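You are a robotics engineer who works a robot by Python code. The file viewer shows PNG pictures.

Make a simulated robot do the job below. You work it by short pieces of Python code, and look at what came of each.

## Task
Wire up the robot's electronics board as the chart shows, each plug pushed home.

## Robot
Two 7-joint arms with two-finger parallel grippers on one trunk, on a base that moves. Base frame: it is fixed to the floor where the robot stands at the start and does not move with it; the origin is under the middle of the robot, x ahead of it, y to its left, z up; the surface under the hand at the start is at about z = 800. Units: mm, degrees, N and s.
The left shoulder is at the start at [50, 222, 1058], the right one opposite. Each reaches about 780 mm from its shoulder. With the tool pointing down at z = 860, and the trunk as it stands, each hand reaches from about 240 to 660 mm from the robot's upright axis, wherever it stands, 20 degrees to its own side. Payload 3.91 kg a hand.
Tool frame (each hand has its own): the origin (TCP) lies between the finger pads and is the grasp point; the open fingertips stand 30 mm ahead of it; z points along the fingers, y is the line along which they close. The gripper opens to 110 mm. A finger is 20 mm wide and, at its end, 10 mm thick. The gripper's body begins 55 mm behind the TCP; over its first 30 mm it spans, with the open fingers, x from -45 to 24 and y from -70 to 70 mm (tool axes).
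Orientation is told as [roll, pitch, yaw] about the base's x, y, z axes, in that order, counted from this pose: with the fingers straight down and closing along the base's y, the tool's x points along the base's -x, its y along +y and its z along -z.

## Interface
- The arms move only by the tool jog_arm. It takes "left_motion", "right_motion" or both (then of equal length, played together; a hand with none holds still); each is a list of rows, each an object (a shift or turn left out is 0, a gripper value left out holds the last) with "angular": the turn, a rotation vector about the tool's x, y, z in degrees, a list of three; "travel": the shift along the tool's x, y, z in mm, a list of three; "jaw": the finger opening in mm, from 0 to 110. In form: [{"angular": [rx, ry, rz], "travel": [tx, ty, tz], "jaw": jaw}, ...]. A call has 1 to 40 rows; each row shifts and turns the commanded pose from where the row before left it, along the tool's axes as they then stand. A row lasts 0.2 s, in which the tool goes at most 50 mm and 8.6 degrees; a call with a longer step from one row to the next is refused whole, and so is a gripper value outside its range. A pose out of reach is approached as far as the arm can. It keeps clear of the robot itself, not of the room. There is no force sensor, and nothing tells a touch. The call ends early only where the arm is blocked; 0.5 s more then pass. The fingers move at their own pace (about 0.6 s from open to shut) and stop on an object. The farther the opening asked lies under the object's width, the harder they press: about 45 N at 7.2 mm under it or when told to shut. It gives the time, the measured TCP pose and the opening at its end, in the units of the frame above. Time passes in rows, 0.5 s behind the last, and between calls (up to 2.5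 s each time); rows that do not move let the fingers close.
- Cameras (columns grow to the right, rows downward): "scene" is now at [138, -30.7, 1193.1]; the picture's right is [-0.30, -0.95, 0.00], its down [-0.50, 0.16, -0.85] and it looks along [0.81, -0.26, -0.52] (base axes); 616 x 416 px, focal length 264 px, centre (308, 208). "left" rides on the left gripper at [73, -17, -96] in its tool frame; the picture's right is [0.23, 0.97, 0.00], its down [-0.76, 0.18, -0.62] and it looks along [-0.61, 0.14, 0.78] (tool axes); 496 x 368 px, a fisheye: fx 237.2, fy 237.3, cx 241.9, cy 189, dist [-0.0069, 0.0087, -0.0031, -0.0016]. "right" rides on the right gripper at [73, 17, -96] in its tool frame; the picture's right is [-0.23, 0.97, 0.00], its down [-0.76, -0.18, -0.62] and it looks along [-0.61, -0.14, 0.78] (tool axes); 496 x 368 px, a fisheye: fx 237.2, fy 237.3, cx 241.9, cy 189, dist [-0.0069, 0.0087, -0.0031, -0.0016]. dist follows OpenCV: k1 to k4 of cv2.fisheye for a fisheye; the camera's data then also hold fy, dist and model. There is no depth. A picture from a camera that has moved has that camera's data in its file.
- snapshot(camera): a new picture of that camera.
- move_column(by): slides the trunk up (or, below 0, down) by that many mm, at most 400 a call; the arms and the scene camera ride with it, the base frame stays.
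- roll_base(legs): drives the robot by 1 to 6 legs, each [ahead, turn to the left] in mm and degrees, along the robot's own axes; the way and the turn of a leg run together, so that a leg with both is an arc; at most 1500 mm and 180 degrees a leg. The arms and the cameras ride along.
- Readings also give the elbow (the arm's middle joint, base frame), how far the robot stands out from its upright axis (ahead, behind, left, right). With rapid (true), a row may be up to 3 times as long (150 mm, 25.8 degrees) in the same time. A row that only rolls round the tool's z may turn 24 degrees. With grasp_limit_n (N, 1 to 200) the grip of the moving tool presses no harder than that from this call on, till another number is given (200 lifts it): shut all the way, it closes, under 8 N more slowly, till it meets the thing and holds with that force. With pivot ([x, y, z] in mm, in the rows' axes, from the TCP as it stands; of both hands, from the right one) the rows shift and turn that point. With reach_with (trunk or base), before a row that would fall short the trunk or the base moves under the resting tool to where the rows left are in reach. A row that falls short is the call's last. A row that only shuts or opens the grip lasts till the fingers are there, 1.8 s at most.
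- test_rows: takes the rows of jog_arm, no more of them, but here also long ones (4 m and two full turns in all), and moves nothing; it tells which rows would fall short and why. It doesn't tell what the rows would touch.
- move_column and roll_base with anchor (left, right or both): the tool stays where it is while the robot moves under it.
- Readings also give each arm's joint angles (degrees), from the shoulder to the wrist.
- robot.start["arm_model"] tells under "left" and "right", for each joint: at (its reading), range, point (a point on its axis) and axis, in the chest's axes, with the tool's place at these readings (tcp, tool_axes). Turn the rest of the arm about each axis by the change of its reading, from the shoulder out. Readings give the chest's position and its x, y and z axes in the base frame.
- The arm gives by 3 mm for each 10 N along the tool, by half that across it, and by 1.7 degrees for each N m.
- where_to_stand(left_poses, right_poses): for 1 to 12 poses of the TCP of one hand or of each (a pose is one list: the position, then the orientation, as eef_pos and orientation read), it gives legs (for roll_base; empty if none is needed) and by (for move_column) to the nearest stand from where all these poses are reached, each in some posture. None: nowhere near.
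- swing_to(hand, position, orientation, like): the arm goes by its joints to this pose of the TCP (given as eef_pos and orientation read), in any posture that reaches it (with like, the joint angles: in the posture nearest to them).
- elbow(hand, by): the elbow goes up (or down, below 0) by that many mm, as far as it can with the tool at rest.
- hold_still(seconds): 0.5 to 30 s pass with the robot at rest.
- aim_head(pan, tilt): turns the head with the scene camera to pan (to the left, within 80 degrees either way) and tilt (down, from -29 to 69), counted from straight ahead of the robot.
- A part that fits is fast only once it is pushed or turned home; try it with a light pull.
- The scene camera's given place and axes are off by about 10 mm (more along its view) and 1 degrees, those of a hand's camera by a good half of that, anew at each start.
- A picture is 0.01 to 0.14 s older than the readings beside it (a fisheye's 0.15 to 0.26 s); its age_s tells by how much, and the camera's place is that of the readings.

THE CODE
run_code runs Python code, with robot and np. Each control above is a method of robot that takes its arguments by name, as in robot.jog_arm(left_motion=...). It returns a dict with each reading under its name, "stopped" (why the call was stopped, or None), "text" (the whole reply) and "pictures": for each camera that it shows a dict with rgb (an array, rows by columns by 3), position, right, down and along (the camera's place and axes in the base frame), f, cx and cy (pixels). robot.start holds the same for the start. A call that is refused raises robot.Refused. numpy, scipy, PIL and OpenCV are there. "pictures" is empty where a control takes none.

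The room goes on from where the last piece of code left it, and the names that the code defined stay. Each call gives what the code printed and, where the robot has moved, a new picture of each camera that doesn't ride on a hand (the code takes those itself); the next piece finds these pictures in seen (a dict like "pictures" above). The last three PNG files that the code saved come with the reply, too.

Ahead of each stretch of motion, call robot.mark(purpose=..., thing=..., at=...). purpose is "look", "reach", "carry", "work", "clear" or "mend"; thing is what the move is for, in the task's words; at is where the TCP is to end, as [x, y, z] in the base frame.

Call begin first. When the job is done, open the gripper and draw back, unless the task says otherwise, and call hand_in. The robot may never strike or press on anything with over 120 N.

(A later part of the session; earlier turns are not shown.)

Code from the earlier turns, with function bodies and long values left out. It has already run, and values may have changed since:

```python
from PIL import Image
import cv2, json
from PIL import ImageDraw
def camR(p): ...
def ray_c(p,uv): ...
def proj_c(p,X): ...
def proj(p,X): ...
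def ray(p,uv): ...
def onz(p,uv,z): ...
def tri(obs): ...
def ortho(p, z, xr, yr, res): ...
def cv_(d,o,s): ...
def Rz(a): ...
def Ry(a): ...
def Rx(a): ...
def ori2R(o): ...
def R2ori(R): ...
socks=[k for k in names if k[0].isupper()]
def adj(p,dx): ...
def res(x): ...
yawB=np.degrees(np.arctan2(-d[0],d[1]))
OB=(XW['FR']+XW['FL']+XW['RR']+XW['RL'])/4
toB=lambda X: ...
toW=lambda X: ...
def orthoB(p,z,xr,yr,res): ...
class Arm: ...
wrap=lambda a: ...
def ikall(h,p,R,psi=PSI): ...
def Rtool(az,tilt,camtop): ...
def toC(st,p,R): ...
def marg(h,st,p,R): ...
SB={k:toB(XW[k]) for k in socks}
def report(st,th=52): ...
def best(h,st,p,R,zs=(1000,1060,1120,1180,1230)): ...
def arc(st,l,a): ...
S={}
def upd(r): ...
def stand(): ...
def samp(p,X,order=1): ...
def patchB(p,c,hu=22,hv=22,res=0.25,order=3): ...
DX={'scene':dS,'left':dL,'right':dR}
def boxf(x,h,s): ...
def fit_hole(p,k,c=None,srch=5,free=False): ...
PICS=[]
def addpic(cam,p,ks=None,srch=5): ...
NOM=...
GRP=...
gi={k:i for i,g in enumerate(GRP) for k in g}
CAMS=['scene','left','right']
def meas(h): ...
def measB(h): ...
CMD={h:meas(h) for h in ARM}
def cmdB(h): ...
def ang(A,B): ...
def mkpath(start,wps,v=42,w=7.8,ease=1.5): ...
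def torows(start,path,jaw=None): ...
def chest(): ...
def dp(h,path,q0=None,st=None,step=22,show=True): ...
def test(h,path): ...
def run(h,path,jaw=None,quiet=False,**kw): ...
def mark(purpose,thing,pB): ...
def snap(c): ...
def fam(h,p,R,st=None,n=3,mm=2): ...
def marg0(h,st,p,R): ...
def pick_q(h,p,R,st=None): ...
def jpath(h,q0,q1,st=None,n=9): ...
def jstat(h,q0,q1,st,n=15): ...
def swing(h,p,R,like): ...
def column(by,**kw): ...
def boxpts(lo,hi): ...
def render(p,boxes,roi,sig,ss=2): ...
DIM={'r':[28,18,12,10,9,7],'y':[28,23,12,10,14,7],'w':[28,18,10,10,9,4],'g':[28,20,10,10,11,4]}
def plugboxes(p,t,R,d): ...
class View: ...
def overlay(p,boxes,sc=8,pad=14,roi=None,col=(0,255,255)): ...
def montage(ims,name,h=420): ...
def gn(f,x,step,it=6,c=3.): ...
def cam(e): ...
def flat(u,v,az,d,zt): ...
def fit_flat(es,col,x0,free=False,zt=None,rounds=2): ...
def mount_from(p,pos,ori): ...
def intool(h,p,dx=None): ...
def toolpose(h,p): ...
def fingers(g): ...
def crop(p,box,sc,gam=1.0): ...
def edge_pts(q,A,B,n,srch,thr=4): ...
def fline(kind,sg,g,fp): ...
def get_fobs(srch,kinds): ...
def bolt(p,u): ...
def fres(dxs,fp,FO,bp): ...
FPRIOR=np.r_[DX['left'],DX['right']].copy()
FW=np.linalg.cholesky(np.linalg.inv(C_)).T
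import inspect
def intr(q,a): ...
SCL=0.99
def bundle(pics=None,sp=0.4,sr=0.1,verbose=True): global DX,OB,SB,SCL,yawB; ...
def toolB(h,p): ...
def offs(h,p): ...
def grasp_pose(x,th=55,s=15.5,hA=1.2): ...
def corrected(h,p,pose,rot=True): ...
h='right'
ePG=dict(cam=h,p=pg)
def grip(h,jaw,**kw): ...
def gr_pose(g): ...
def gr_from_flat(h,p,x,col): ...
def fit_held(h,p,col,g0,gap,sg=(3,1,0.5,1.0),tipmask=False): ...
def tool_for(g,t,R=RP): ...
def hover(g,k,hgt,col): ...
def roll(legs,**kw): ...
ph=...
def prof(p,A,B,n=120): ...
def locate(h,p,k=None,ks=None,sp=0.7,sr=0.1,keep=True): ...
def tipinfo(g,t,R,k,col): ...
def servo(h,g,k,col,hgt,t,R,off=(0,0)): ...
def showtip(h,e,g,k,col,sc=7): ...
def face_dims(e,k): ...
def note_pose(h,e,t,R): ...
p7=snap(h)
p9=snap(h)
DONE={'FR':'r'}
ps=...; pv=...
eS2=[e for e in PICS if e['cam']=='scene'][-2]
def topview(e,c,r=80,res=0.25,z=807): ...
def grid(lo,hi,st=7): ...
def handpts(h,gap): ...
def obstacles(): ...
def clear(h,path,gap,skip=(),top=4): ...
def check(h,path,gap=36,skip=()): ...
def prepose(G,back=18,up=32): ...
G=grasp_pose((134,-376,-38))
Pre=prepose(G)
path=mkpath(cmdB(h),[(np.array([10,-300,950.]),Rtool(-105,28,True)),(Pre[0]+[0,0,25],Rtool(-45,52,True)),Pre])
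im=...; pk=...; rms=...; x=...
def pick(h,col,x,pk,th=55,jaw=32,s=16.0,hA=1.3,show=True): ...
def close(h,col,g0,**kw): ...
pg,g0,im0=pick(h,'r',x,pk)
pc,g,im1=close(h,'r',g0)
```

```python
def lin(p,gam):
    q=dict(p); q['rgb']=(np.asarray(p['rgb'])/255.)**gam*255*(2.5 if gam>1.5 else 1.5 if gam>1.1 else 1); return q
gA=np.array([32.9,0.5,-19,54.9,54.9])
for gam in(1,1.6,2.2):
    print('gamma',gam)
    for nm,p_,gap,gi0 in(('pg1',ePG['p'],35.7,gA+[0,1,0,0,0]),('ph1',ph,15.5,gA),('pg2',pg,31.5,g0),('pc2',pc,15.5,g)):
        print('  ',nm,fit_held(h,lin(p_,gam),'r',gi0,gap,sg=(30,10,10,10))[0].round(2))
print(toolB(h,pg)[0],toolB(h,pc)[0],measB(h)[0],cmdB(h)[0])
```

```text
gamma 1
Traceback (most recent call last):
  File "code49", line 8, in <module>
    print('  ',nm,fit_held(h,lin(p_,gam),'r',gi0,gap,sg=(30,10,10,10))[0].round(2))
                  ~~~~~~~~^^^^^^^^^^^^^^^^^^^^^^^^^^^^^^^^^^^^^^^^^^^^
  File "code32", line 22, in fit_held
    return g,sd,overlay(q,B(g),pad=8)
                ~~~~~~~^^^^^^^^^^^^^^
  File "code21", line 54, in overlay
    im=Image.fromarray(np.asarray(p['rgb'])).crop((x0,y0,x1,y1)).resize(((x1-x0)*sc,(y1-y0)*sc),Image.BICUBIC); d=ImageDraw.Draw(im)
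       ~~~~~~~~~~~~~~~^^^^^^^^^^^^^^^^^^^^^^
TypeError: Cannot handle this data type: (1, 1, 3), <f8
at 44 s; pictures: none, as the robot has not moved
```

```python
_ov=overlay
def overlay(p,boxes,**kw):
    q=dict(p); q['rgb']=np.clip(np.asarray(p['rgb']),0,255).astype(np.uint8); return _ov(q,boxes,**kw)
for gam in(1,1.6,2.2):
    print('gamma',gam)
    for nm,p_,gap,gi0 in(('pg1',ePG['p'],35.7,gA+[0,1,0,0,0]),('ph1',ph,15.5,gA),('pg2',pg,31.5,g0),('pc2',pc,15.5,g)):
        print('  ',nm,fit_held(h,lin(p_,gam),'r',gi0,gap,sg=(30,10,10,10))[0].round(2))
print(toolB(h,pg)[0],toolB(h,pc)[0],measB(h)[0],cmdB(h)[0])
a=np.asarray(pg['rgb'])[120:195,205:270].astype(float)
ycc=cv2.cvtColor(a.astype(np.uint8),cv2.COLOR_RGB2YCrCb).astype(float)
n_=lambda c:Image.fromarray(((c-c.min())/(np.ptp(c))*255).astype(np.uint8)).resize((390,450),Image.NEAREST).convert('RGB')
montage([n_(ycc[...,0]),n_(ycc[...,1]),n_(a[...,1])],'a.png',450)
```

```text
gamma 1
   pg1 [ 32.88   1.66 -20.42  54.19  54.9 ]
   ph1 [ 32.58   0.57 -17.25  53.99  54.9 ]
   pg2 [ 33.85  -0.1  -15.96  54.91  55.27]
   pc2 [ 34.82   1.2  -16.92  54.4   55.27]
gamma 1.6
   pg1 [ 33.66   1.52 -21.78  53.53  54.9 ]
   ph1 [ 32.51   0.53 -16.89  54.04  54.9 ]
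   pg2 [ 35.12  -0.47 -18.02  53.39  55.27]
   pc2 [ 36.69   0.59 -19.85  52.93  55.27]
gamma 2.2
   pg1 [ 34.11   1.46 -22.67  53.28  54.9 ]
   ph1 [ 32.05   0.6  -15.98  54.38  54.9 ]
   pg2 [ 36.82  -1.03 -20.74  51.15  55.27]
   pc2 [ 42.44  -0.99 -28.85  48.    55.27]
[ 105.97239552 -352.82020171  826.85209957] [ 105.91976624 -352.57431947  826.64674916] [ 104.32962854 -351.74517925  827.5       ] [ 105.71681687 -351.3891916   827.81662472]
at 44 s; pictures: a.png
```

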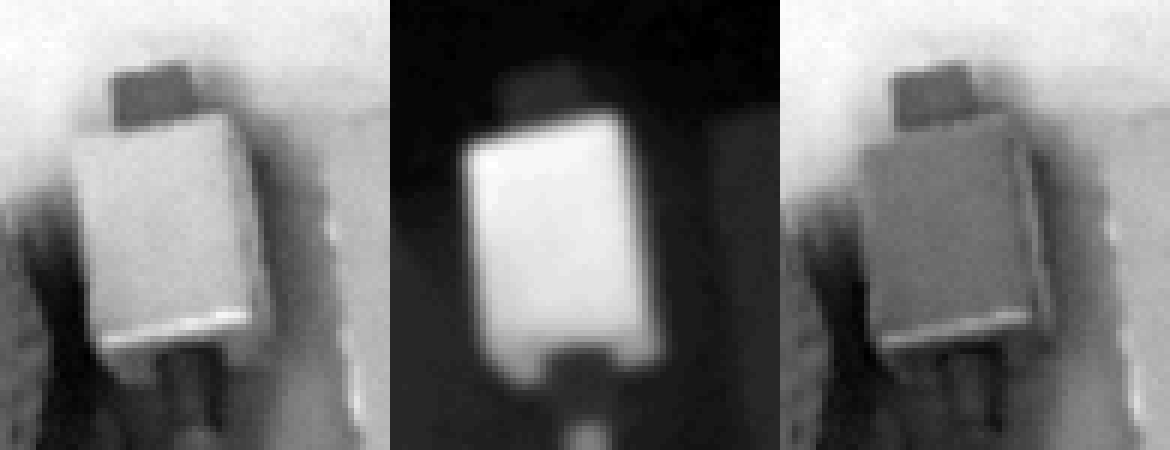

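```python
def fit_held2(h,p,col,g0,gap):
    q=intool(h,p); g=np.array(g0,float); sgn=1 if h=='right' else -1
    B=lambda g:plugboxes(q,*gr_pose(g),DIM[col])
    for k in range(2):
        v=View(h,q,B(g)); lo,hi=sorted([sgn*(gap/2+0.2),sgn*(gap/2+12)])
        v.m&=~(render(q,[(boxpts((-10,lo,-30),(10,hi,30)),np.eye(3))],v.roi,0.5).sum(0)>0.1)
        y,sd,rms=gn(lambda y:v.res(B(np.r_[y,g0[2:]])),g[:2],[.15,.15],c=4.0); g=np.r_[y,g0[2:]]
    return g,overlay(q,B(g),pad=8)
ZE={'right':801.5,'left':801.5}
def across_prior(h,ps,reads):
    z=np.mean([toolB(h,p)[0][2] for p in ps]+list(reads)); return ZE[h]+6-z
for nm,p_,gi0 in(('ph1',ph,gA),):
    print(nm,fit_held2(h,p_,'r',np.array([33.9,0.4,-19.2,54.6,54.6]),15.5)[0].round(2))
ac=across_prior(h,[pg,pc],[827.6,827.5]); g,im=fit_held2(h,pc,'r',np.array([36,0.4,ac,g0[3],g0[4]]),15.6); print(g.round(2))
def carry_end(g,k,col,hgt=11,off=(0,0)):
    Hv=tool_for(g,SB[k]+[off[0],off[1],hgt+DIM[col][3]]); return [(Hv[0]+[0,0,16],Hv[1]),(Hv[0]+[0,0,8],Hv[1]),Hv]
p0,Rr=cmdB(h)
path=mkpath(cmdB(h),[(p0+[-4,3,50],Rr),(np.array([60,-280,935.]),Rtool(-80,30,True)),(np.array([20,-160,930.]),Rz(45)@Rtool(0,12,False))]+carry_end(g,'M4','r'),v=35)
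if check(h,path,16):
    mark('carry','red plug to M4',path[-1][0]); run(h,path); ph=snap(h)
    e,t,R=locate(h,ph,'M4'); print(list(e['obs']),tipinfo(g,t,R,'M4','r')); note_pose(h,e,t,R)
    print(fit_held2(h,ph,'r',g,15.6)[0].round(2))
    montage([crop(ph,(60,0,440,280),2)]+showtip(h,e,g,'M4','r')[1:],'a.png',560)
```

```text
ph1 [ 33.21   0.24 -19.2   54.6   54.6 ]
[ 36.35   0.67 -19.65  55.27  55.27]
25 rows; margin 30 | every row is in reach | [('body', 'RRb', 7.4, 0), ('body', 'RRm', 10.0, 0), ('finger', 'table', 15.6, 0), ('body', 'CLAWm', 23.5, 0)]
right at [  5.7 -73.  893.6] err [-1.6 -0.4  0.6] [-0.  -0.1 -0.2] gap 15.7 q [60, 27, -89, 101, 26, -76, 82] zc 1230.6
['PWR', 'D2', 'D1', 'S2'] (array([-1.30965907, -1.0338159 , 17.42118146]), array([-0.01466815, -0.04056253, -0.18438916]))
  true-cmd [-1.34 -0.96  6.41] read-cmd [-1.58 -0.42  0.64] camgiven-cmd [-1.35 -0.4   0.59] rot [-0.01 -0.04 -0.18]
[ 35.65   0.6  -19.65  55.27  55.27]
at 49 s; pictures: scene, a.png
```

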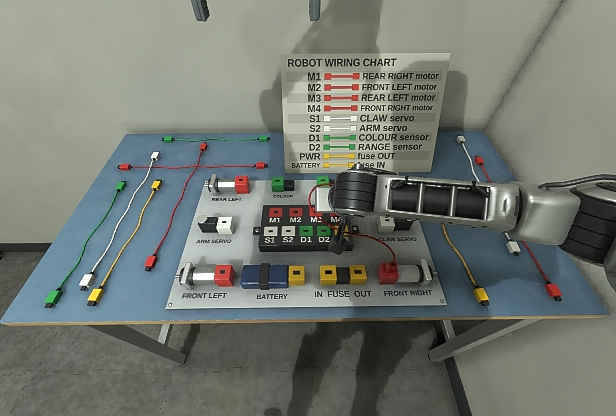

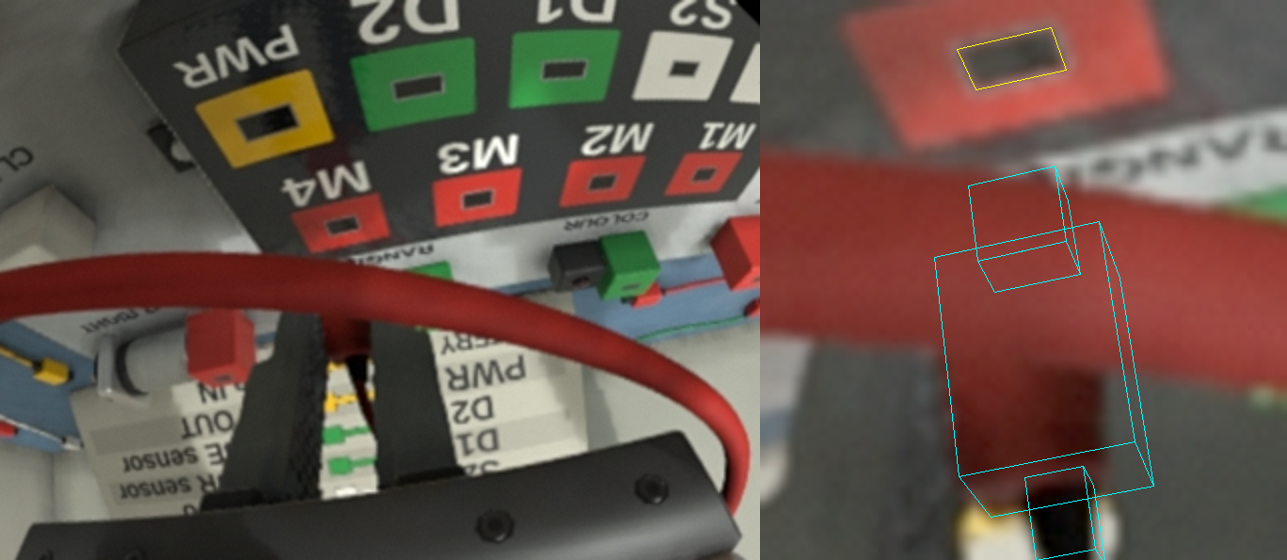

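```python
PICS.pop()
ph2=snap(h); print(ph['age_s'],ph2['age_s'],ph['position'],ph2['position'])
e,t,R=locate(h,ph2,'M4',keep=False); print(list(e['obs']),tipinfo(g,t,R,'M4','r')); note_pose(h,e,t,R)
montage([crop(ph2,(60,0,440,280),2)]+showtip(h,e,g,'M4','r')[1:],'a.png',560)
```

```text
0.224 0.224 [526.9 -85.2 930.9] [526.9 -85.2 930.9]
['PWR', 'D2', 'D1', 'S2'] (array([-1.30480032, -1.03870235, 17.41540444]), array([-0.01369103, -0.0405538 , -0.1832861 ]))
  true-cmd [-1.34 -0.97  6.4 ] read-cmd [-1.58 -0.42  0.64] camgiven-cmd [-1.35 -0.4   0.59] rot [-0.01 -0.04 -0.18]
at 49 s; pictures: a.png
```

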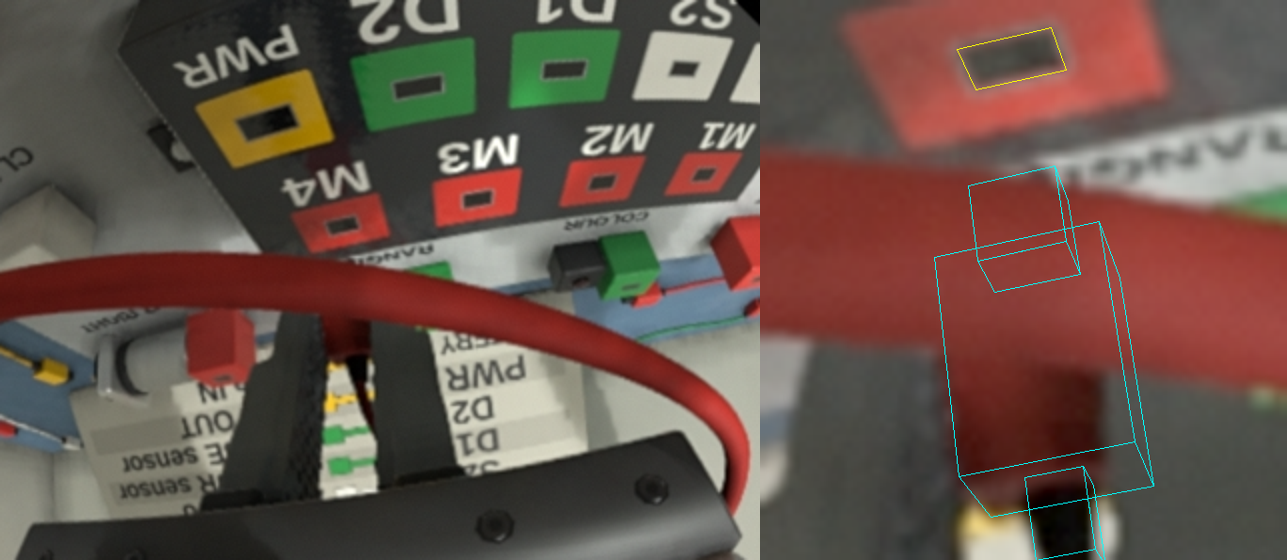

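```python
r=upd(robot.hold_still(seconds=0.5))
ph2=snap(h); print(ph2['age_s'],ph2['position'])
e,t,R=locate(h,ph2,'M4'); print(list(e['obs']),tipinfo(g,t,R,'M4','r')); note_pose(h,e,t,R)
for k in('M4','M3','M2','M1'):
    c=SB[k]; 
montage([crop(ph2,(60,0,440,280),2)]+showtip(h,e,g,'M4','r')[1:],'a.png',560)
```

```text
0.235 [526.6 -85.3 931.2]
['CLAW', 'PWR', 'D2', 'D1', 'S2', 'M4', 'M3', 'M2', 'M1', 'COL', 'RL'] (array([-1.2448675 , -1.22576181, 10.58698599]), array([-0.08747407, -0.02133508, -0.12014672]))
  true-cmd [-1.26 -1.12 -0.42] read-cmd [-1.9  -0.41  0.84] camgiven-cmd [-1.64 -0.39  0.74] rot [-0.09 -0.02 -0.12]
at 50 s; pictures: scene, a.png
```

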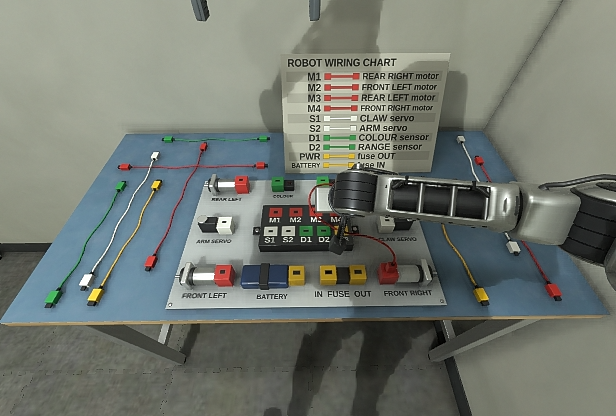

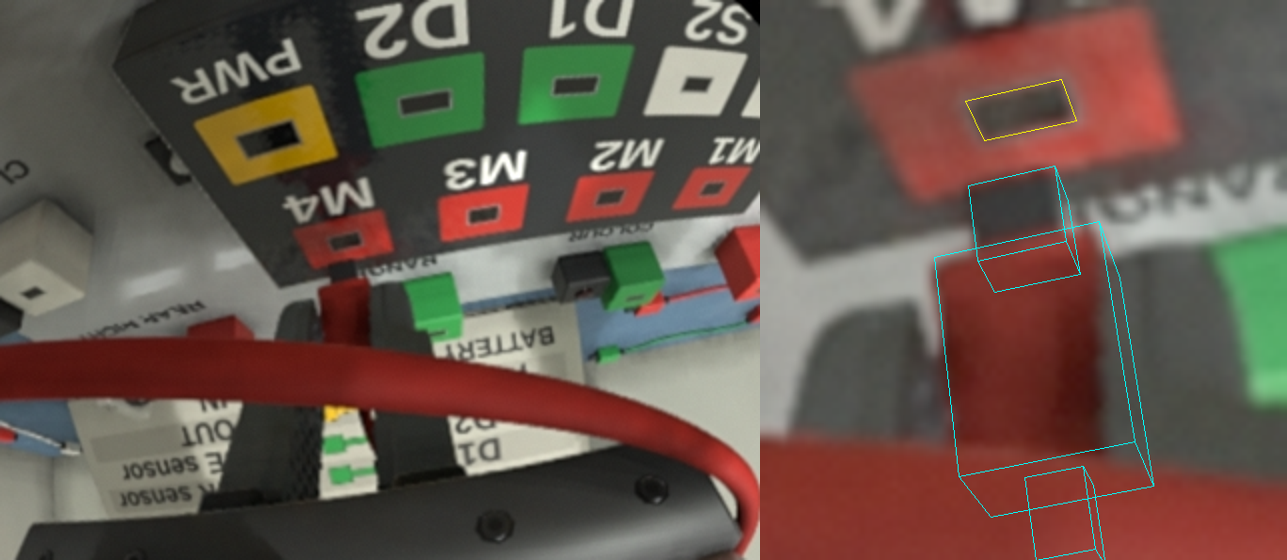

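```python
for e_ in PICS[8:-1]:
    if e_['cam']=='right': e_['loose']=True
PICS[:]=[e_ for i,e_ in enumerate(PICS) if not(e_.get('loose') and e_['p'] in []) ]
src=inspect.getsource if False else None
def bundle(pics=None,sp=0.4,sr=0.1,verbose=True):
    global OB,yawB,SB,DX,SCL
    from scipy.sparse import lil_matrix
    from scipy.optimize._numdiff import approx_derivative, group_columns
    pics=[e for e in(pics or PICS) if len(e['obs'])>=3]
    n=len(pics); nom=np.array([NOM[k] for k in socks],float); g=np.array([gi[k] for k in socks])
    x0=np.r_[np.concatenate([DX[c] for c in CAMS]),OB[:2],yawB,[SB[G[0]][2] for G in GRP],np.zeros(40),100*SCL,np.zeros(6*n)]
    N0=68
    idx=[[socks.index(k) for k in e['obs']] for e in pics]; uvs=[np.array(list(e['obs'].values())) for e in pics]
    sgp=np.where(np.isin(socks,['FR','FL','RR','RL']),0.15,0.5)[:,None]
    pr=[np.array([sp]*3+[sr]*3)*(8 if e.get('loose') else 1) for e in pics]
    def pts(x): 
        B=np.c_[nom*x[67]/100+x[27:67].reshape(-1,2),x[21:27][g]]; return B,B@Rz(x[20]).T+[x[18],x[19],0]
    def f(x):
        B,W=pts(x); out=[]
        for i,e in enumerate(pics):
            c=CAMS.index(e['cam']); q=adj(e['p'],x[6*c:6*c+6]+x[N0+6*i:N0+6*i+6])
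            out.append(((proj(q,W[idx[i]])-uvs[i])/0.17).ravel()); out.append(x[N0+6*i:N0+6*i+6]/pr[i])
        out+=[x[0:3]/6,x[3:6]/0.6,FW@(x[6:18]-FPRIOR),(x[27:67].reshape(-1,2)/sgp).ravel()]
        return np.concatenate(out)
    m=len(f(x0)); Sp=lil_matrix((m,len(x0))); Sp[:,:N0]=1; a=0
    for i in range(n): b=a+2*len(idx[i])+6; Sp[a:b,N0+6*i:N0+6*i+6]=1; a=b
    grp=group_columns(Sp); x=x0.copy()
    for it in range(8):
        r=f(x); J=approx_derivative(f,x,method='2-point',abs_step=1e-4,sparsity=(Sp,grp)).toarray(); w=1/(1+(r/2.5)**2) if it else np.ones(len(r))
        Hh=J.T@(J*w[:,None]); x=x-np.linalg.solve(Hh,J.T@(w*r))
    r=f(x); sd=np.sqrt(np.diag(np.linalg.inv(Hh)))
    OB=np.array([x[18],x[19],0]); yawB=x[20]; SCL=x[67]/100; B,_=pts(x); SB=dict(zip(socks,B)); DX={c:x[6*i:6*i+6] for i,c in enumerate(CAMS)}
    for i,e in enumerate(pics): e['dx']=x[N0+6*i:N0+6*i+6]
    if verbose:
        print('rms',np.sqrt(np.mean(r**2)).round(2),'OB',OB.round(1),round(yawB,2),'z',x[21:27].round(1),'sd z',sd[21].round(2),'scale',round(SCL,4))
        for i,c in enumerate(CAMS): print(c,DX[c].round(2),sd[6*i:6*i+6].round(2))
    return x
for e_ in PICS:
    if e_['p'] is p7: e_['obs'].pop('FR',None)
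    if e_['cam']=='scene' and e_['p'] is ps: e_['obs'].pop('FR',None)
    if e_['p'] is pv: e_['obs'].pop('FR',None)
x=bundle()
for e_ in PICS: print(e_['cam'],int(e_.get('loose',0)),len(e_['obs']),e_['dx'].round(1))
DIM['r']=[23,16.3,12,8.8,8.9,7]
# re-evaluate the seated first plug
e9=[e_ for e_ in PICS if e_['p'] is p9][0]
def truepose(h,e):
    q=cam(e); m=intool(h,e['p']); R=camR(q)@camR(m).T; return toB(q['position']-R@m['position']),Rz(-yawB)@R
t9,R9=truepose(h,e9); A=gr_pose([0,0,0,54.9,54.9])[1]; o=R9.T@(SB['FR']-[0,0,0.5]-t9); print('seated plug 1 in tool',(o@A[:,0]).round(2),o[1].round(2),(o@A[:,2]).round(2))
print(fit_held2(h,[e_ for e_ in PICS if e_.get('loose')][1]['p'],'r',np.array([33.9,0.4,o@A[:,2],54.9,54.9]),15.5)[0].round(2))
```

```text
rms 0.66 OB [646.4 -59.4   0. ] -15.15 z [845.7 837.6 837.6 837.7 835.6 837.6] sd z 0.62 scale 0.9863
scene [-1.03 -1.88 -7.78  0.2   0.41  0.49] [0.54 0.58 0.61 0.06 0.06 0.06]
left [-6.01  4.27 -5.83  0.24 -0.18 -0.12] [0.38 0.43 0.55 0.09 0.08 0.08]
right [ 3.97 -1.04  1.1   0.4   0.3   0.2 ] [0.35 0.42 0.49 0.07 0.07 0.06]
scene 0 20 [ 0.  -0.  -0.3 -0.  -0.   0. ]
scene 0 20 [-0.   0.  -0.1 -0.   0.   0. ]
scene 0 20 [-0.  -0.2  0.   0.  -0.   0. ]
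scene 0 18 [ 0.  -0.   0.1  0.   0.  -0. ]
left 0 13 [-0.1  0.1 -0.3  0.  -0.1 -0.1]
left 0 16 [ 0.1 -0.  -0.1  0.   0.   0. ]
right 0 10 [ 0.3  0.2  0.  -0.   0.1  0. ]
right 0 20 [ 0.  -0.1 -0.1  0.  -0.2  0. ]
right 1 16 [ 0.9  0.7 -1.5 -0.1  0.   0.1]
scene 0 20 [-0.   0.1  0.   0.   0.  -0. ]
right 1 5 [ 0.5 -1.3  0.8 -0.1  0.2 -0.1]
scene 0 19 [-0.   0.1  0.1  0.   0.  -0. ]
right 1 8 [ 0.   0.9 -1.9 -0.2  0.2  0.1]
right 1 7 [-0.4 -0.  -0.  -0.1  0.2 -0. ]
right 1 2 [-1.6 -1.5  0.9  0.  -0.1 -0.1]
right 1 6 [-1.1  0.6  1.5  0.2  0.1 -0. ]
right 1 8 [ 0.  -1.2  0.3 -0.1  0.1  0. ]
right 1 7 [ 0.6  1.   1.1  0.2  0.1 -0. ]
right 1 7 [ 0.2  0.4  0.6  0.2  0.1 -0.1]
right 1 7 [-0.2 -1.2  0.4 -0.3  0.  -0. ]
right 1 15 [ 0.1  0.7 -0.   0.1 -0.1 -0.1]
scene 0 19 [ 0.   0.   0.1  0.   0.  -0. ]
right 0 11 [-0.2 -0.4  0.3 -0.   0.  -0.1]
seated plug 1 in tool 34.36 -0.41 -18.92
[ 33.48   0.19 -18.92  54.9   54.9 ]
at 50 s; pictures: none, as the robot has not moved
```

```python
ZT=801.5
_run=run
def run(h,path,jaw=None,quiet=False,still=2,**kw): return _run(h,list(path)+[path[-1]]*still,jaw,quiet,**kw)
g,im=fit_held2(h,pc,'r',g,15.6); print(g.round(2))
e=PICS[-1]; t,R=truepose(h,e); print(tipinfo(g,t,R,'M4','r'))
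mark('work','red plug into M4',t-[0,0,19])
p_,R_=servo(h,g,'M4','r',2.0,t,R); 
run(h,[(p_+[0,0,4],R_),(p_+[0,0,1],R_),(p_,R_)])
p2=snap(h); e,t,R=locate(h,p2,'M4',ks=[k for k in socks if k not in DONE and k!='M4']); print(list(e['obs']),tipinfo(g,t,R,'M4','r')); note_pose(h,e,t,R)
montage(showtip(h,e,g,'M4','r'),'a.png',450)
```

```text
[ 36.29   0.61 -19.65  55.27  55.27]
(array([-1.2999548 , -1.07435391, 10.55006085]), array([-0.05988034,  0.03963643, -0.14684427]))
right at [  7.5 -72.5 884.2] err [-1.  -0.5 -0.2] [-0.1  0.1 -0.3] gap 15.7 q [59, 27, -89, 99, 26, -74, 82] zc 1230.6
['CLAW', 'PWR', 'D2', 'D1', 'S2', 'M3', 'M2', 'M1', 'COL'] (array([ 0.66951501, -0.76027381,  1.71103746]), array([-0.06311911,  0.06436462, -0.13311663]))
  true-cmd [-0.78 -1.23  0.06] read-cmd [-1.02 -0.49 -0.19] camgiven-cmd [-1.21 -0.06  0.53] rot [-0.12  0.1  -0.27]
at 51 s; pictures: scene, a.png
```

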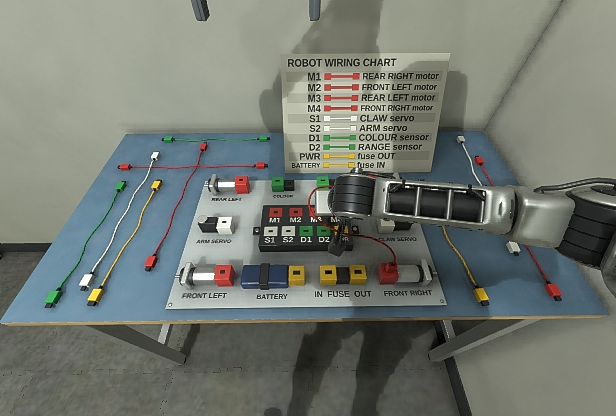

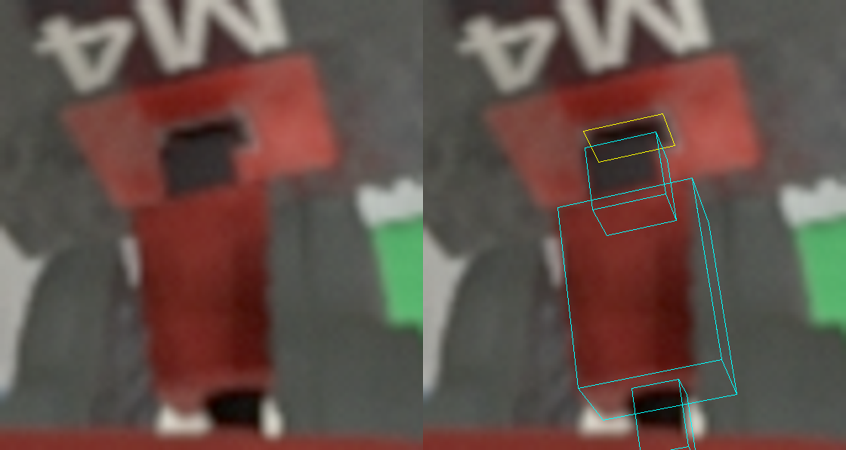

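```python
def look(h,k,g,col,incl=False,keep=True):
    p=snap(h); e,t,R=locate(h,p,k,ks=[j for j in socks if j not in DONE and (incl or j!=k)],keep=keep)
    ti,ro=tipinfo(g,t,R,k,col); print(' tip',ti.round(2),'rot',ro.round(1),'n',len(e['obs']),'lag',(t-cmdB(h)[0]).round(1)); return e,t,R,ti
def enter(h,k,g,col,t,R,off=(0,0),gain=1.2,depth=4.5):
    ti,_=tipinfo(g,t,R,k,col); pc_,Rc=cmdB(h); d=np.r_[gain*(np.array(off)-ti[:2]),0]
    run(h,[(pc_+d+[0,0,-max(ti[2]-1.2,0)],Rc),(pc_+d+[0,0,-ti[2]-1],Rc),(pc_+d+[0,0,-ti[2]-depth],Rc)],quiet=True)
    return look(h,k,g,col)
def seat(h,k,g,col,ti,over=6.5):
    pc_,Rc=cmdB(h); lag=(truepose(h,PICS[-1])[0]-pc_)[2]; dz=ti[2]+DIM[col][3]-lag+over
    run(h,[(pc_+[0,0,-dz*f],Rc) for f in(0.35,0.7,1)],quiet=True)
    return look(h,k,g,col)
def pull(h,k,g,col,t,amt=3.5):
    pc_,Rc=cmdB(h); dz=(t-pc_)[2]+amt
    run(h,[(pc_+[0,0,dz*f],Rc) for f in(0.55,0.85,1)],quiet=True)
    return look(h,k,g,col)
e,t,R,ti=enter(h,'M4',g,'r',t,R); ims=[showtip(h,e,g,'M4','r')[0]]
if ti[2]<-1.5:
    e,t,R,ti=seat(h,'M4',g,'r',ti); ims.append(showtip(h,e,g,'M4','r')[1])
    if ti[2]<-7.3:
        e,t,R,ti2=pull(h,'M4',g,'r',t); ims.append(showtip(h,e,g,'M4','r')[0])
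montage(ims,'a.png',400)
```

```text
tip [-0.4   0.82 -1.76] rot [-0.1 -0.2 -0.1] n 9 lag [-1.3 -0.6  2.7]
 tip [-0.4   0.84 -8.05] rot [-0.1 -0.5 -0.2] n 9 lag [-1.5 -0.5  7.1]
 tip [-0.57  0.77 -7.93] rot [-0.   0.6 -0.1] n 9 lag [-0.8 -0.7 -3. ]
at 54 s; pictures: scene, a.png
```

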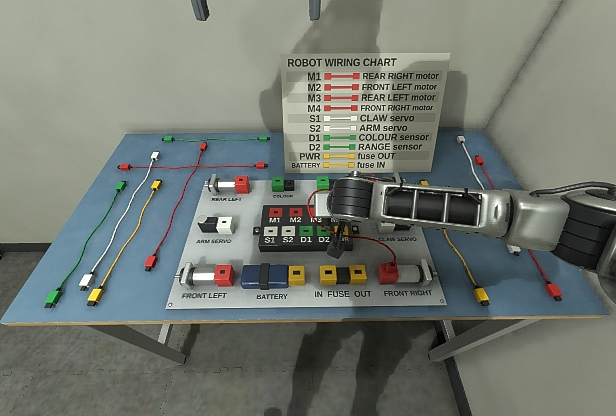

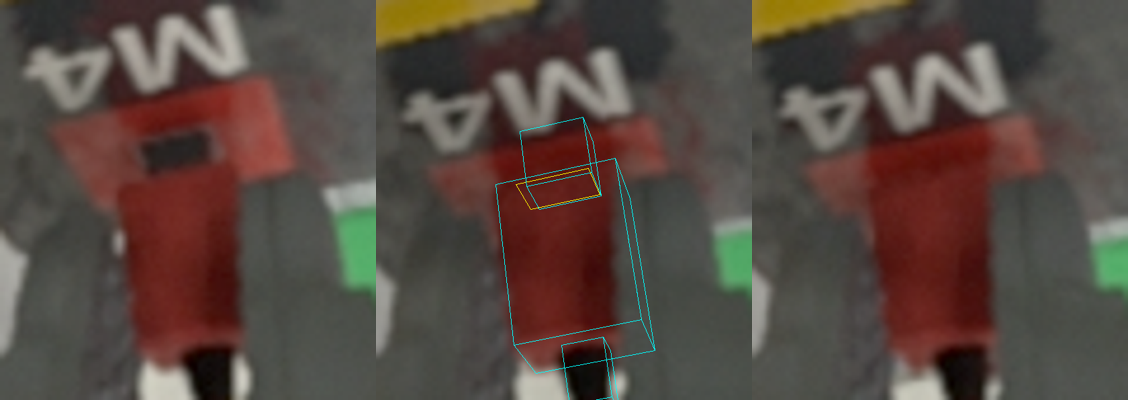

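```python
pc_,Rc=cmdB(h)
run(h,[(pc_+[0,0,-z],Rc) for z in(6,11,15)],quiet=True)
e,t,R,ti=look(h,'M4',g,'r'); e['loose']=True
montage([showtip(h,e,g,'M4','r')[1]],'a.png',400)
```

```text
tip [-0.35  0.85 -8.13] rot [ 0.  -0.8 -0.2] n 9 lag [-1.7 -0.6 11.3]
at 55 s; pictures: scene, a.png
```

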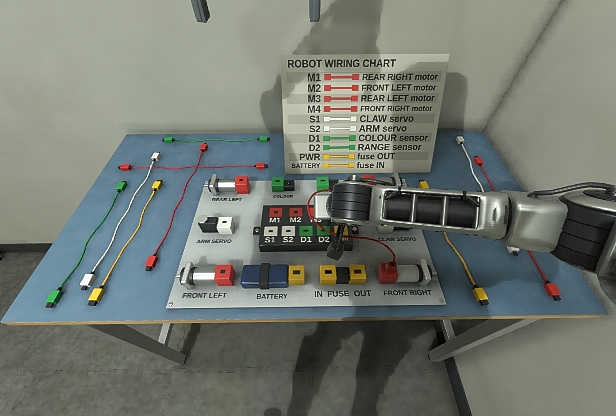

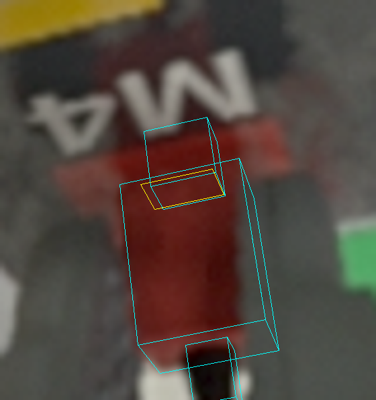

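```python
def release(h,t,jaw=30):
    pc_,Rc=cmdB(h); n=(np.array([pc_[0],pc_[1],t[2]]),Rc)
    r=upd(robot.jog_arm(**{h+'_motion':torows(cmdB(h),[n,n])+[{'jaw':float(jaw)}]})); CMD[h]=(toW(n[0]),Rz(yawB)@Rc)
DONE['M4']='r'
mark('clear','red plug in M4',[-60,-230,1020])
release(h,t)
p0,Rr=cmdB(h)
path=mkpath(cmdB(h),[(p0+[-14,0,24],Rr),(p0+[-25,-3,70],Rtool(0,25,False)),(p0+[-35,-30,135],Rtool(0,12,False)),(np.array([-60,-230,1020.]),Rtool(0,0,False))],v=30)
if check(h,path,30):
    run(h,path); pv=snap(h); ps=snap('scene')
    montage([crop(ps,(240,140,460,310),4),crop(pv,(160,0,496,280),3)],'a.png',680)
```

```text
12 rows; margin 35 | every row is in reach | [('finger', 'plugM4', 6.1, 0), ('finger', 'hub', 15.9, 0), ('finger', 'board', 47.9, 0), ('finger', 'table', 52.4, 0)]
right at [ -59.3 -231.9 1018.3] err [ 0.7 -1.9 -1.7] [-0.1 -0.1 -0.2] gap 30.5 q [70, 53, -70, 110, 80, -98, 54] zc 1232.0
at 59 s; pictures: scene, a.png
```

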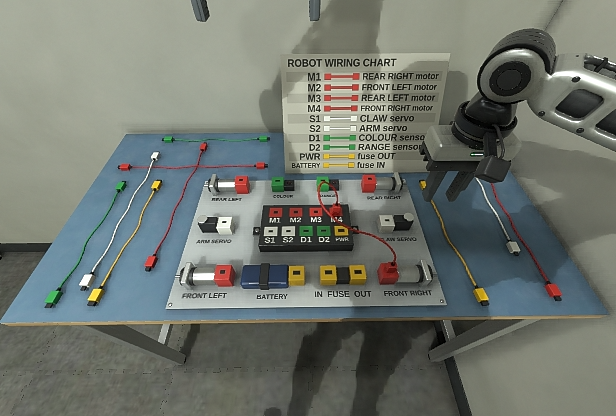

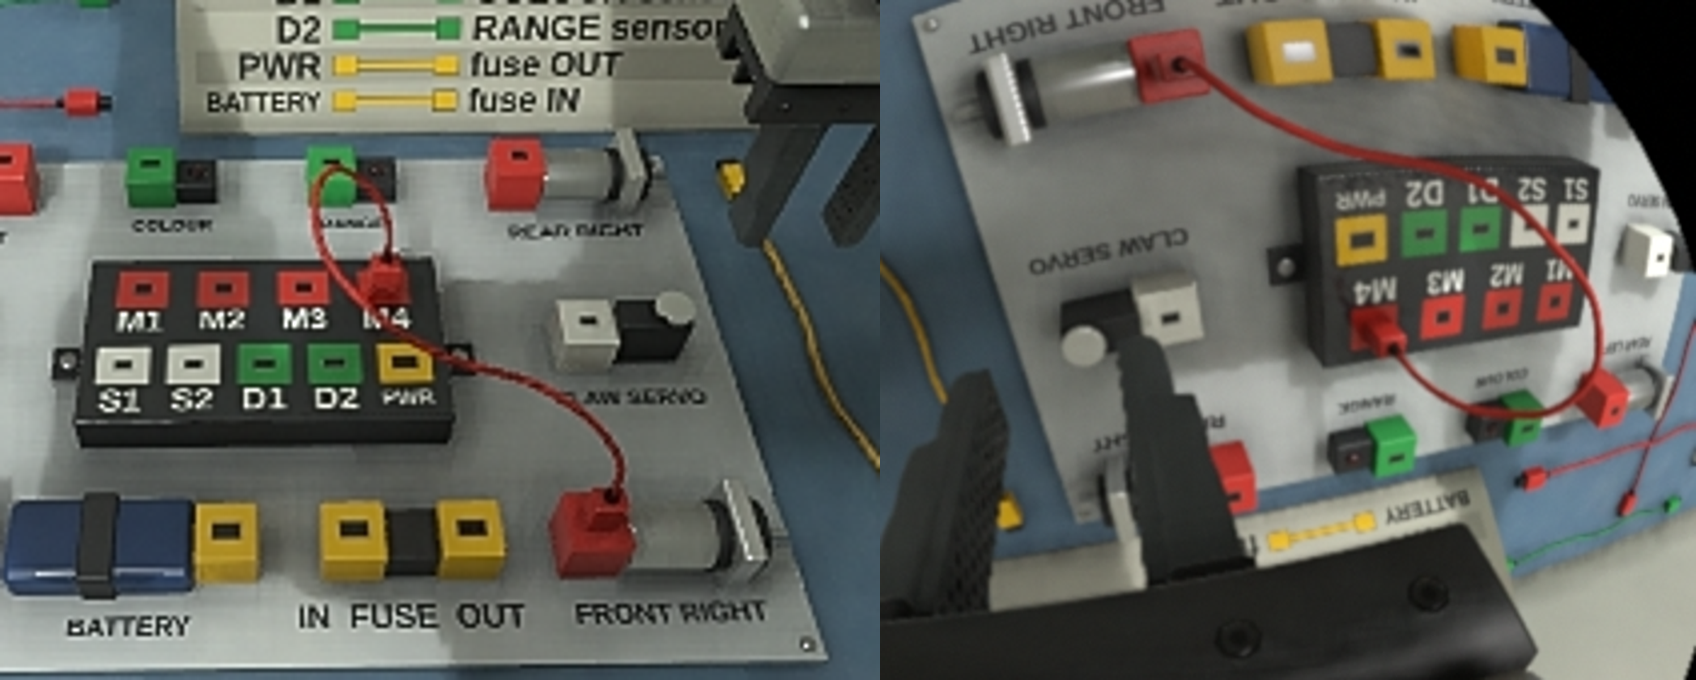

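```python
def free_socks(): return [k for k in socks if k not in DONE]
eSc=addpic('scene',ps,free_socks()); addpic('right',pv,free_socks())
x,sd,rms,im=fit_flat([eSc,PICS[3]],'r',(-175,-505,180)); print(x,rms)
G=grasp_pose(x); Pre=prepose(G)
mark('reach','red cable plug for REAR RIGHT motor',G[0])
roll([(44,0)])
path=mkpath(cmdB(h),[(Pre[0]+[10,20,40],Rtool(x[2],42,True)),Pre])
if check(h,path):
    run(h,path,jaw=34); pk=snap(h)
    x,sd,rms,im=fit_flat([dict(cam=h,p=pk)],'r',x,rounds=3); print(x,rms)
    montage([crop(pk,(140,70,350,270),3),im[0]],'a.png',450)
```

```text
[-172.28807938 -507.04408846  179.81046291] 1.2998773513791115
roll None [-434.6   -0.9   -0.  1233.2]
11 rows; margin 14 | every row is in reach | [('finger', 'table', 34.2, 10), ('body', 'table', 54.3, 10), ('body', 'wall', 54.4, 10), ('wrist', 'wall', 70.2, 10)]
right at [-130.8 -507.8  860.6] err [ 1.7 -0.6  0.5] [ 0.3 -0.2 -0.4] gap 33.8 q [56, 50, -86, 40, 83, -113, -11] zc 1231.0
[-172.29140396 -507.70846439  178.88703019] 0.8122830832416053
at 63 s; pictures: scene, a.png
```

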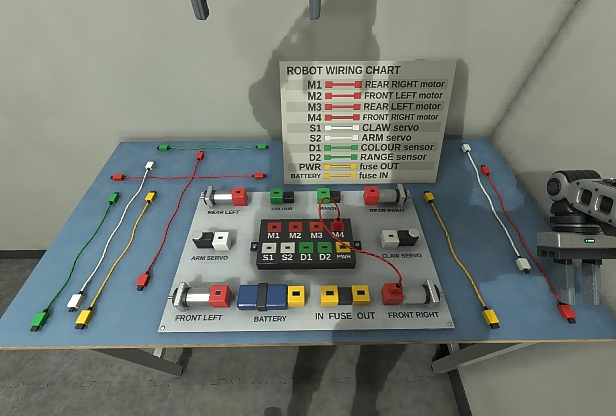

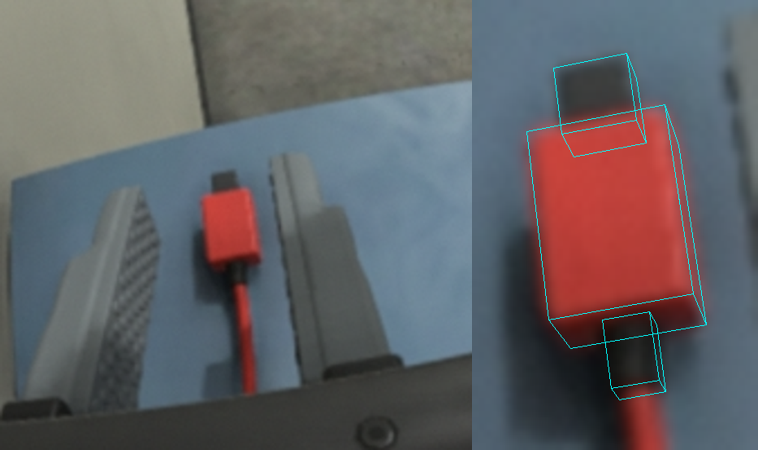

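```python
YOFF={'right':0.3,'left':0.0}
def grab(h,col,x,pk,th=55,jaw=30,s=16.0,hA=1.0):
    G=grasp_pose(x,th,s,hA); Gc=corrected(h,pk,G)
    path=mkpath(cmdB(h),[(Gc[0]+[0,0,14],Gc[1]),Gc],v=20)
    t_=test(h,path); c=clear(h,path,jaw,top=3); print(t_[:200],c)
    if not t_.startswith('every') or c[0][2]<-1: return None
    run(h,path,jaw=jaw); pg=snap(h); z1=measB(h)[0][2]
    xf,sd,rms,im0=fit_flat([dict(cam=h,p=pg)],col,x); g0=gr_from_flat(h,pg,xf,col)
    t,R=toolB(h,pg); g0[1]=(R.T@(np.r_[xf[:2],ZT+6]-t))[1]; print('before',g0.round(2),'yaw err',round(wrap(xf[2]-x[2]),1))
    if abs(g0[1])>4 or not 31<g0[0]<39:
        montage([crop(pg,(170,90,320,240),3),im0[0]],'a.png',450); return None
    grip(h,0); pc=snap(h); g0[2]=across_prior(h,[pg,pc],[z1,measB(h)[0][2]]); g0[1]=0.4
    g,im=fit_held2(h,pc,col,g0,S[h+'_finger_gap']); print('held',g.round(2))
    montage([im0[0],crop(pc,(190,110,290,220),4),im],'a.png',330)
    GRIP[h]=dict(g=g,col=col,pc=pc,pg=pg); return g
GRIP={}
g=grab(h,'r',x,pk)
```

```text
every row is in reach [('finger', 'table', 2.4, 3), ('body', 'table', 22.1, 3), ('wrist', 'table', 52.6, 3)]
right at [-138.7 -508.3  829. ] err [-0.5 -1.   0.6] [-0.  -0.2  0. ] gap 29.9 q [53, 45, -86, 31, 82, -109, -14] zc 1231.0
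before [ 33.68   0.4  -21.8   54.81  54.81] yaw err 0.2
gap 15.9 None
held [ 34.06   0.33 -21.68  54.81  54.81]
at 65 s; pictures: scene, a.png
```

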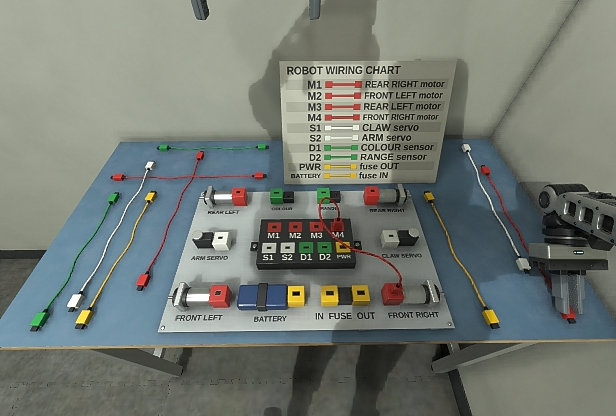

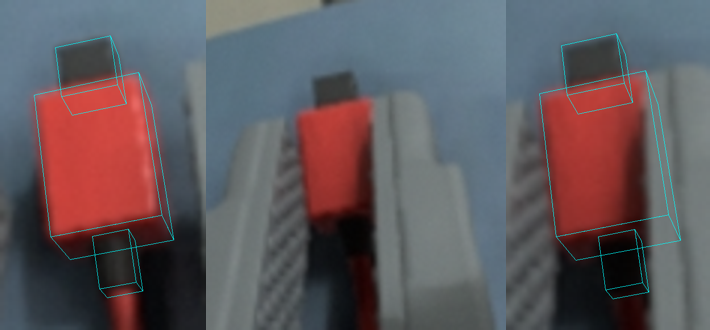

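```python
TOFF={'right':(-0.4,0.4),'left':(0,0)}
def carry_end(g,k,col,hgt=9,off=None):
    off=TOFF[h] if off is None else off
    Hv=tool_for(g,SB[k]+[off[0],off[1],hgt+DIM[col][3]]); return [(Hv[0]+[0,0,18],Hv[1]),(Hv[0]+[0,0,8],Hv[1]),Hv]
def hoverlook(h,k,g,col):
    e,t,R,ti=look(h,k,g,col,incl=True); print('  seen',list(e['obs']))
    montage([crop(e['p'],(60,0,440,280),2)]+showtip(h,e,g,k,col)[1:],'a.png',450); return e,t,R,ti
p0,Rr=cmdB(h)
path=mkpath(cmdB(h),[(p0+[-15,5,45],Rr),(np.array([-200,-450,925.]),Rtool(180,35,True)),(np.array([-150,-310,985.]),Rtool(0,0,False)),(np.array([10,-215,975.]),Rtool(0,22,False))]+carry_end(g,'RR','r'),v=38)
if check(h,path,16):
    mark('carry','red plug to REAR RIGHT motor',path[-1][0]); run(h,path)
    e,t,R,ti=hoverlook(h,'RR',g,'r')
```

```text
19 rows; margin 5 | every row is in reach | [('finger', 'table', 17.0, 0), ('finger', 'RRm', 22.3, 18), ('body', 'table', 36.6, 0), ('body', 'wall', 53.6, 0)]
right at [ 105.6 -167.5  899.6] err [-0.5  0.3  2.1] [-0.  -0.2 -0.1] gap 15.9 q [55, 38, -77, 95, 30, -65, 64] zc 1232.8
 tip [ 0.72 -1.27  9.99] rot [-0.2 -0.2 -0.2] n 3 lag [ 0.9 -1.5  0.9]
  seen ['RR', 'RANGE', 'COL']
at 70 s; pictures: scene, a.png
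```

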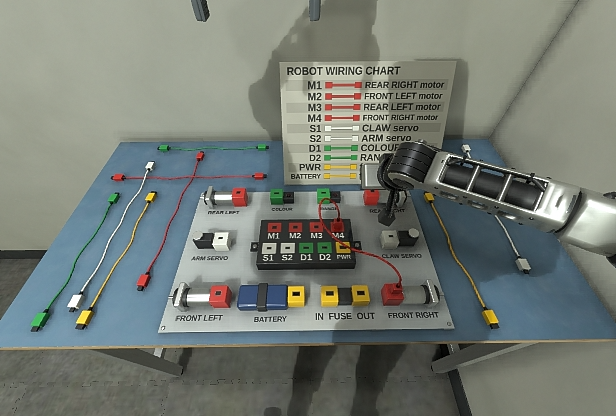

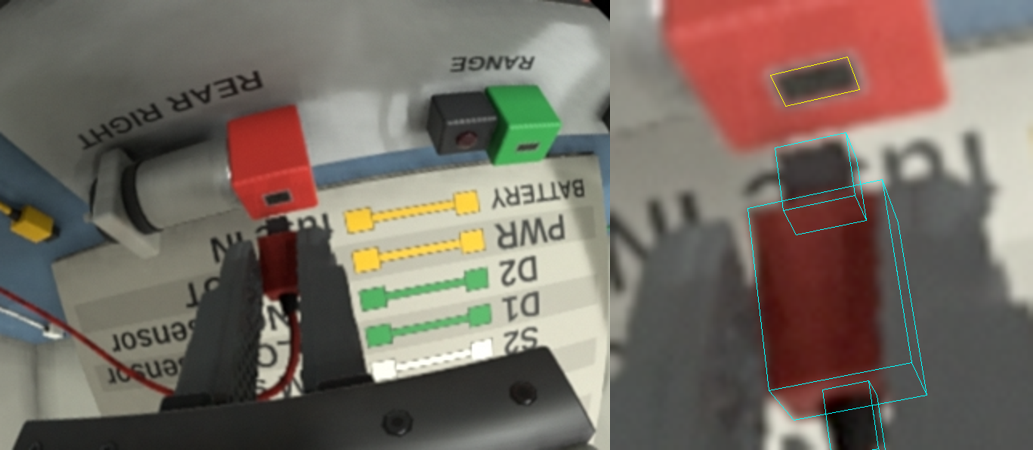

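```python
def plug_in(h,k,g,col,t,R,off=None):
    off=TOFF[h] if off is None else off
    mark('work',{'r':'red','y':'yellow','w':'white','g':'green'}[col]+' plug into '+NAME.get(k,k),tool_for(g,SB[k])[0])
    ti,_=tipinfo(g,t,R,k,col)
    p_,R_=servo(h,g,k,col,2.0,t,R,off); d=np.r_[np.clip(0.4*(np.array(off)-ti[:2]),-0.4,0.4),0]
    run(h,[(p_+d+[0,0,3.5],R_),(p_+d+[0,0,1],R_),(p_+d,R_)],quiet=True)
    e,t,R,ti=look(h,k,g,col); ims=showtip(h,e,g,k,col)[1:]; ok=False
    if np.abs(ti[:2]-off).max()<2.2 and ti[2]>0.3:
        e,t,R,ti=enter(h,k,g,col,t,R,off,gain=1.0); ims.append(showtip(h,e,g,k,col)[0])
        if ti[2]<-1.3:
            e,t,R,ti=seat(h,k,g,col,ti); ims.append(showtip(h,e,g,k,col)[1]); SEAT.append((h,k,ti.round(2)))
            if ti[2]<-7.0:
                e,t,R,ti2=pull(h,k,g,col,t); ims.append(showtip(h,e,g,k,col)[0]); ok=ti2[2]-ti[2]<0.6
    montage(ims,'a.png',340); print('OK' if ok else 'NOT HOME')
    if ok: DONE[k]=col
    return ok,e,t,R
NAME=dict(FR='FRONT RIGHT motor',FL='FRONT LEFT motor',RR='REAR RIGHT motor',RL='REAR LEFT motor',CLAW='CLAW servo',ARM='ARM servo',COL='COLOUR sensor',RANGE='RANGE sensor',OUT='fuse OUT',IN='fuse IN',BAT='BATTERY')
SEAT=[]
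print(fit_held2(h,e['p'],'r',g,15.8)[0].round(2))
ok,e,t,R=plug_in(h,'RR',g,'r',t,R)
```

```text
[ 33.38   0.41 -21.68  54.81  54.81]
 tip [-1.63  0.36  2.83] rot [-0.1 -0.1 -0.2] n 2 lag [ 0.  -1.8  1.7]
 tip [-1.48  0.1  -2.09] rot [-0.2 -0.3 -0.2] n 2 lag [-1.2 -2.   4. ]
 tip [-1.09  0.5  -8.72] rot [-0.1 -0.3 -0. ] n 1 lag [-0.8 -1.7  6.6]
 tip [-0.96  0.66 -8.55] rot [0.  0.8 0.2] n 2 lag [ 0.2 -1.7 -2.9]
OK
at 74 s; pictures: scene, a.png
```

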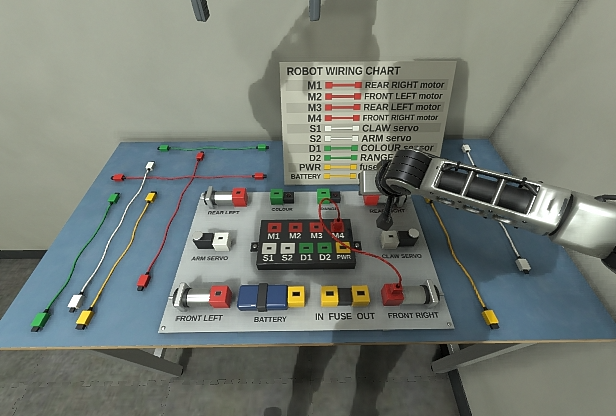

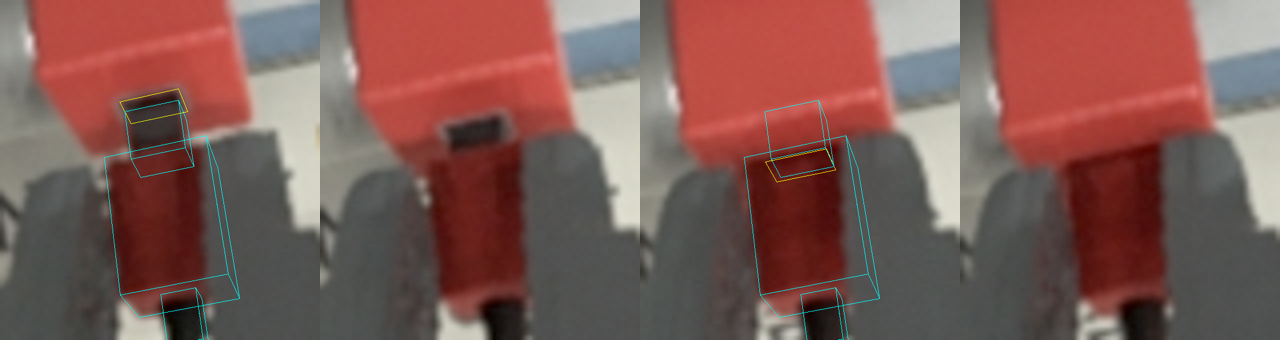

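```python
def leave(h,t,wps,jaw=30,v=32):
    release(h,t,jaw); p0,Rr=cmdB(h)
    path=mkpath(cmdB(h),[(p0+[-14,0,24],Rr),(p0+[-28,0,65],Rtool(0,26,False))]+wps,v=v)
    if check(h,path,jaw): run(h,path); return True
    return False
mark('clear','red plug in REAR RIGHT motor',[30,-350,985])
if leave(h,t,[(np.array([50,-240,1000.]),Rz(25)@Rtool(0,8,False)),(np.array([30,-380,975.]),Rtool(-100,15,True))]):
    pv=snap(h); ps=snap('scene'); ev=dict(cam=h,p=pv)
    montage([crop(pv,(60,0,440,280),2),topview(ev,(80,-440),160,0.5)],'a.png',620)
```

```text
16 rows; margin 31 | every row is in reach | [('finger', 'plugRR', 4.9, 0), ('finger', 'RRm', 15.2, 0), ('finger', 'RRb', 47.8, 0), ('finger', 'board', 55.1, 0)]
right at [  30.1 -381.   975.8] err [ 0.1 -1.   0.8] [-0.2 -0.4  0.1] gap 29.5 q [74, 58, -81, 90, 70, -95, -49] zc 1231.6
at 79 s; pictures: scene, a.png
```

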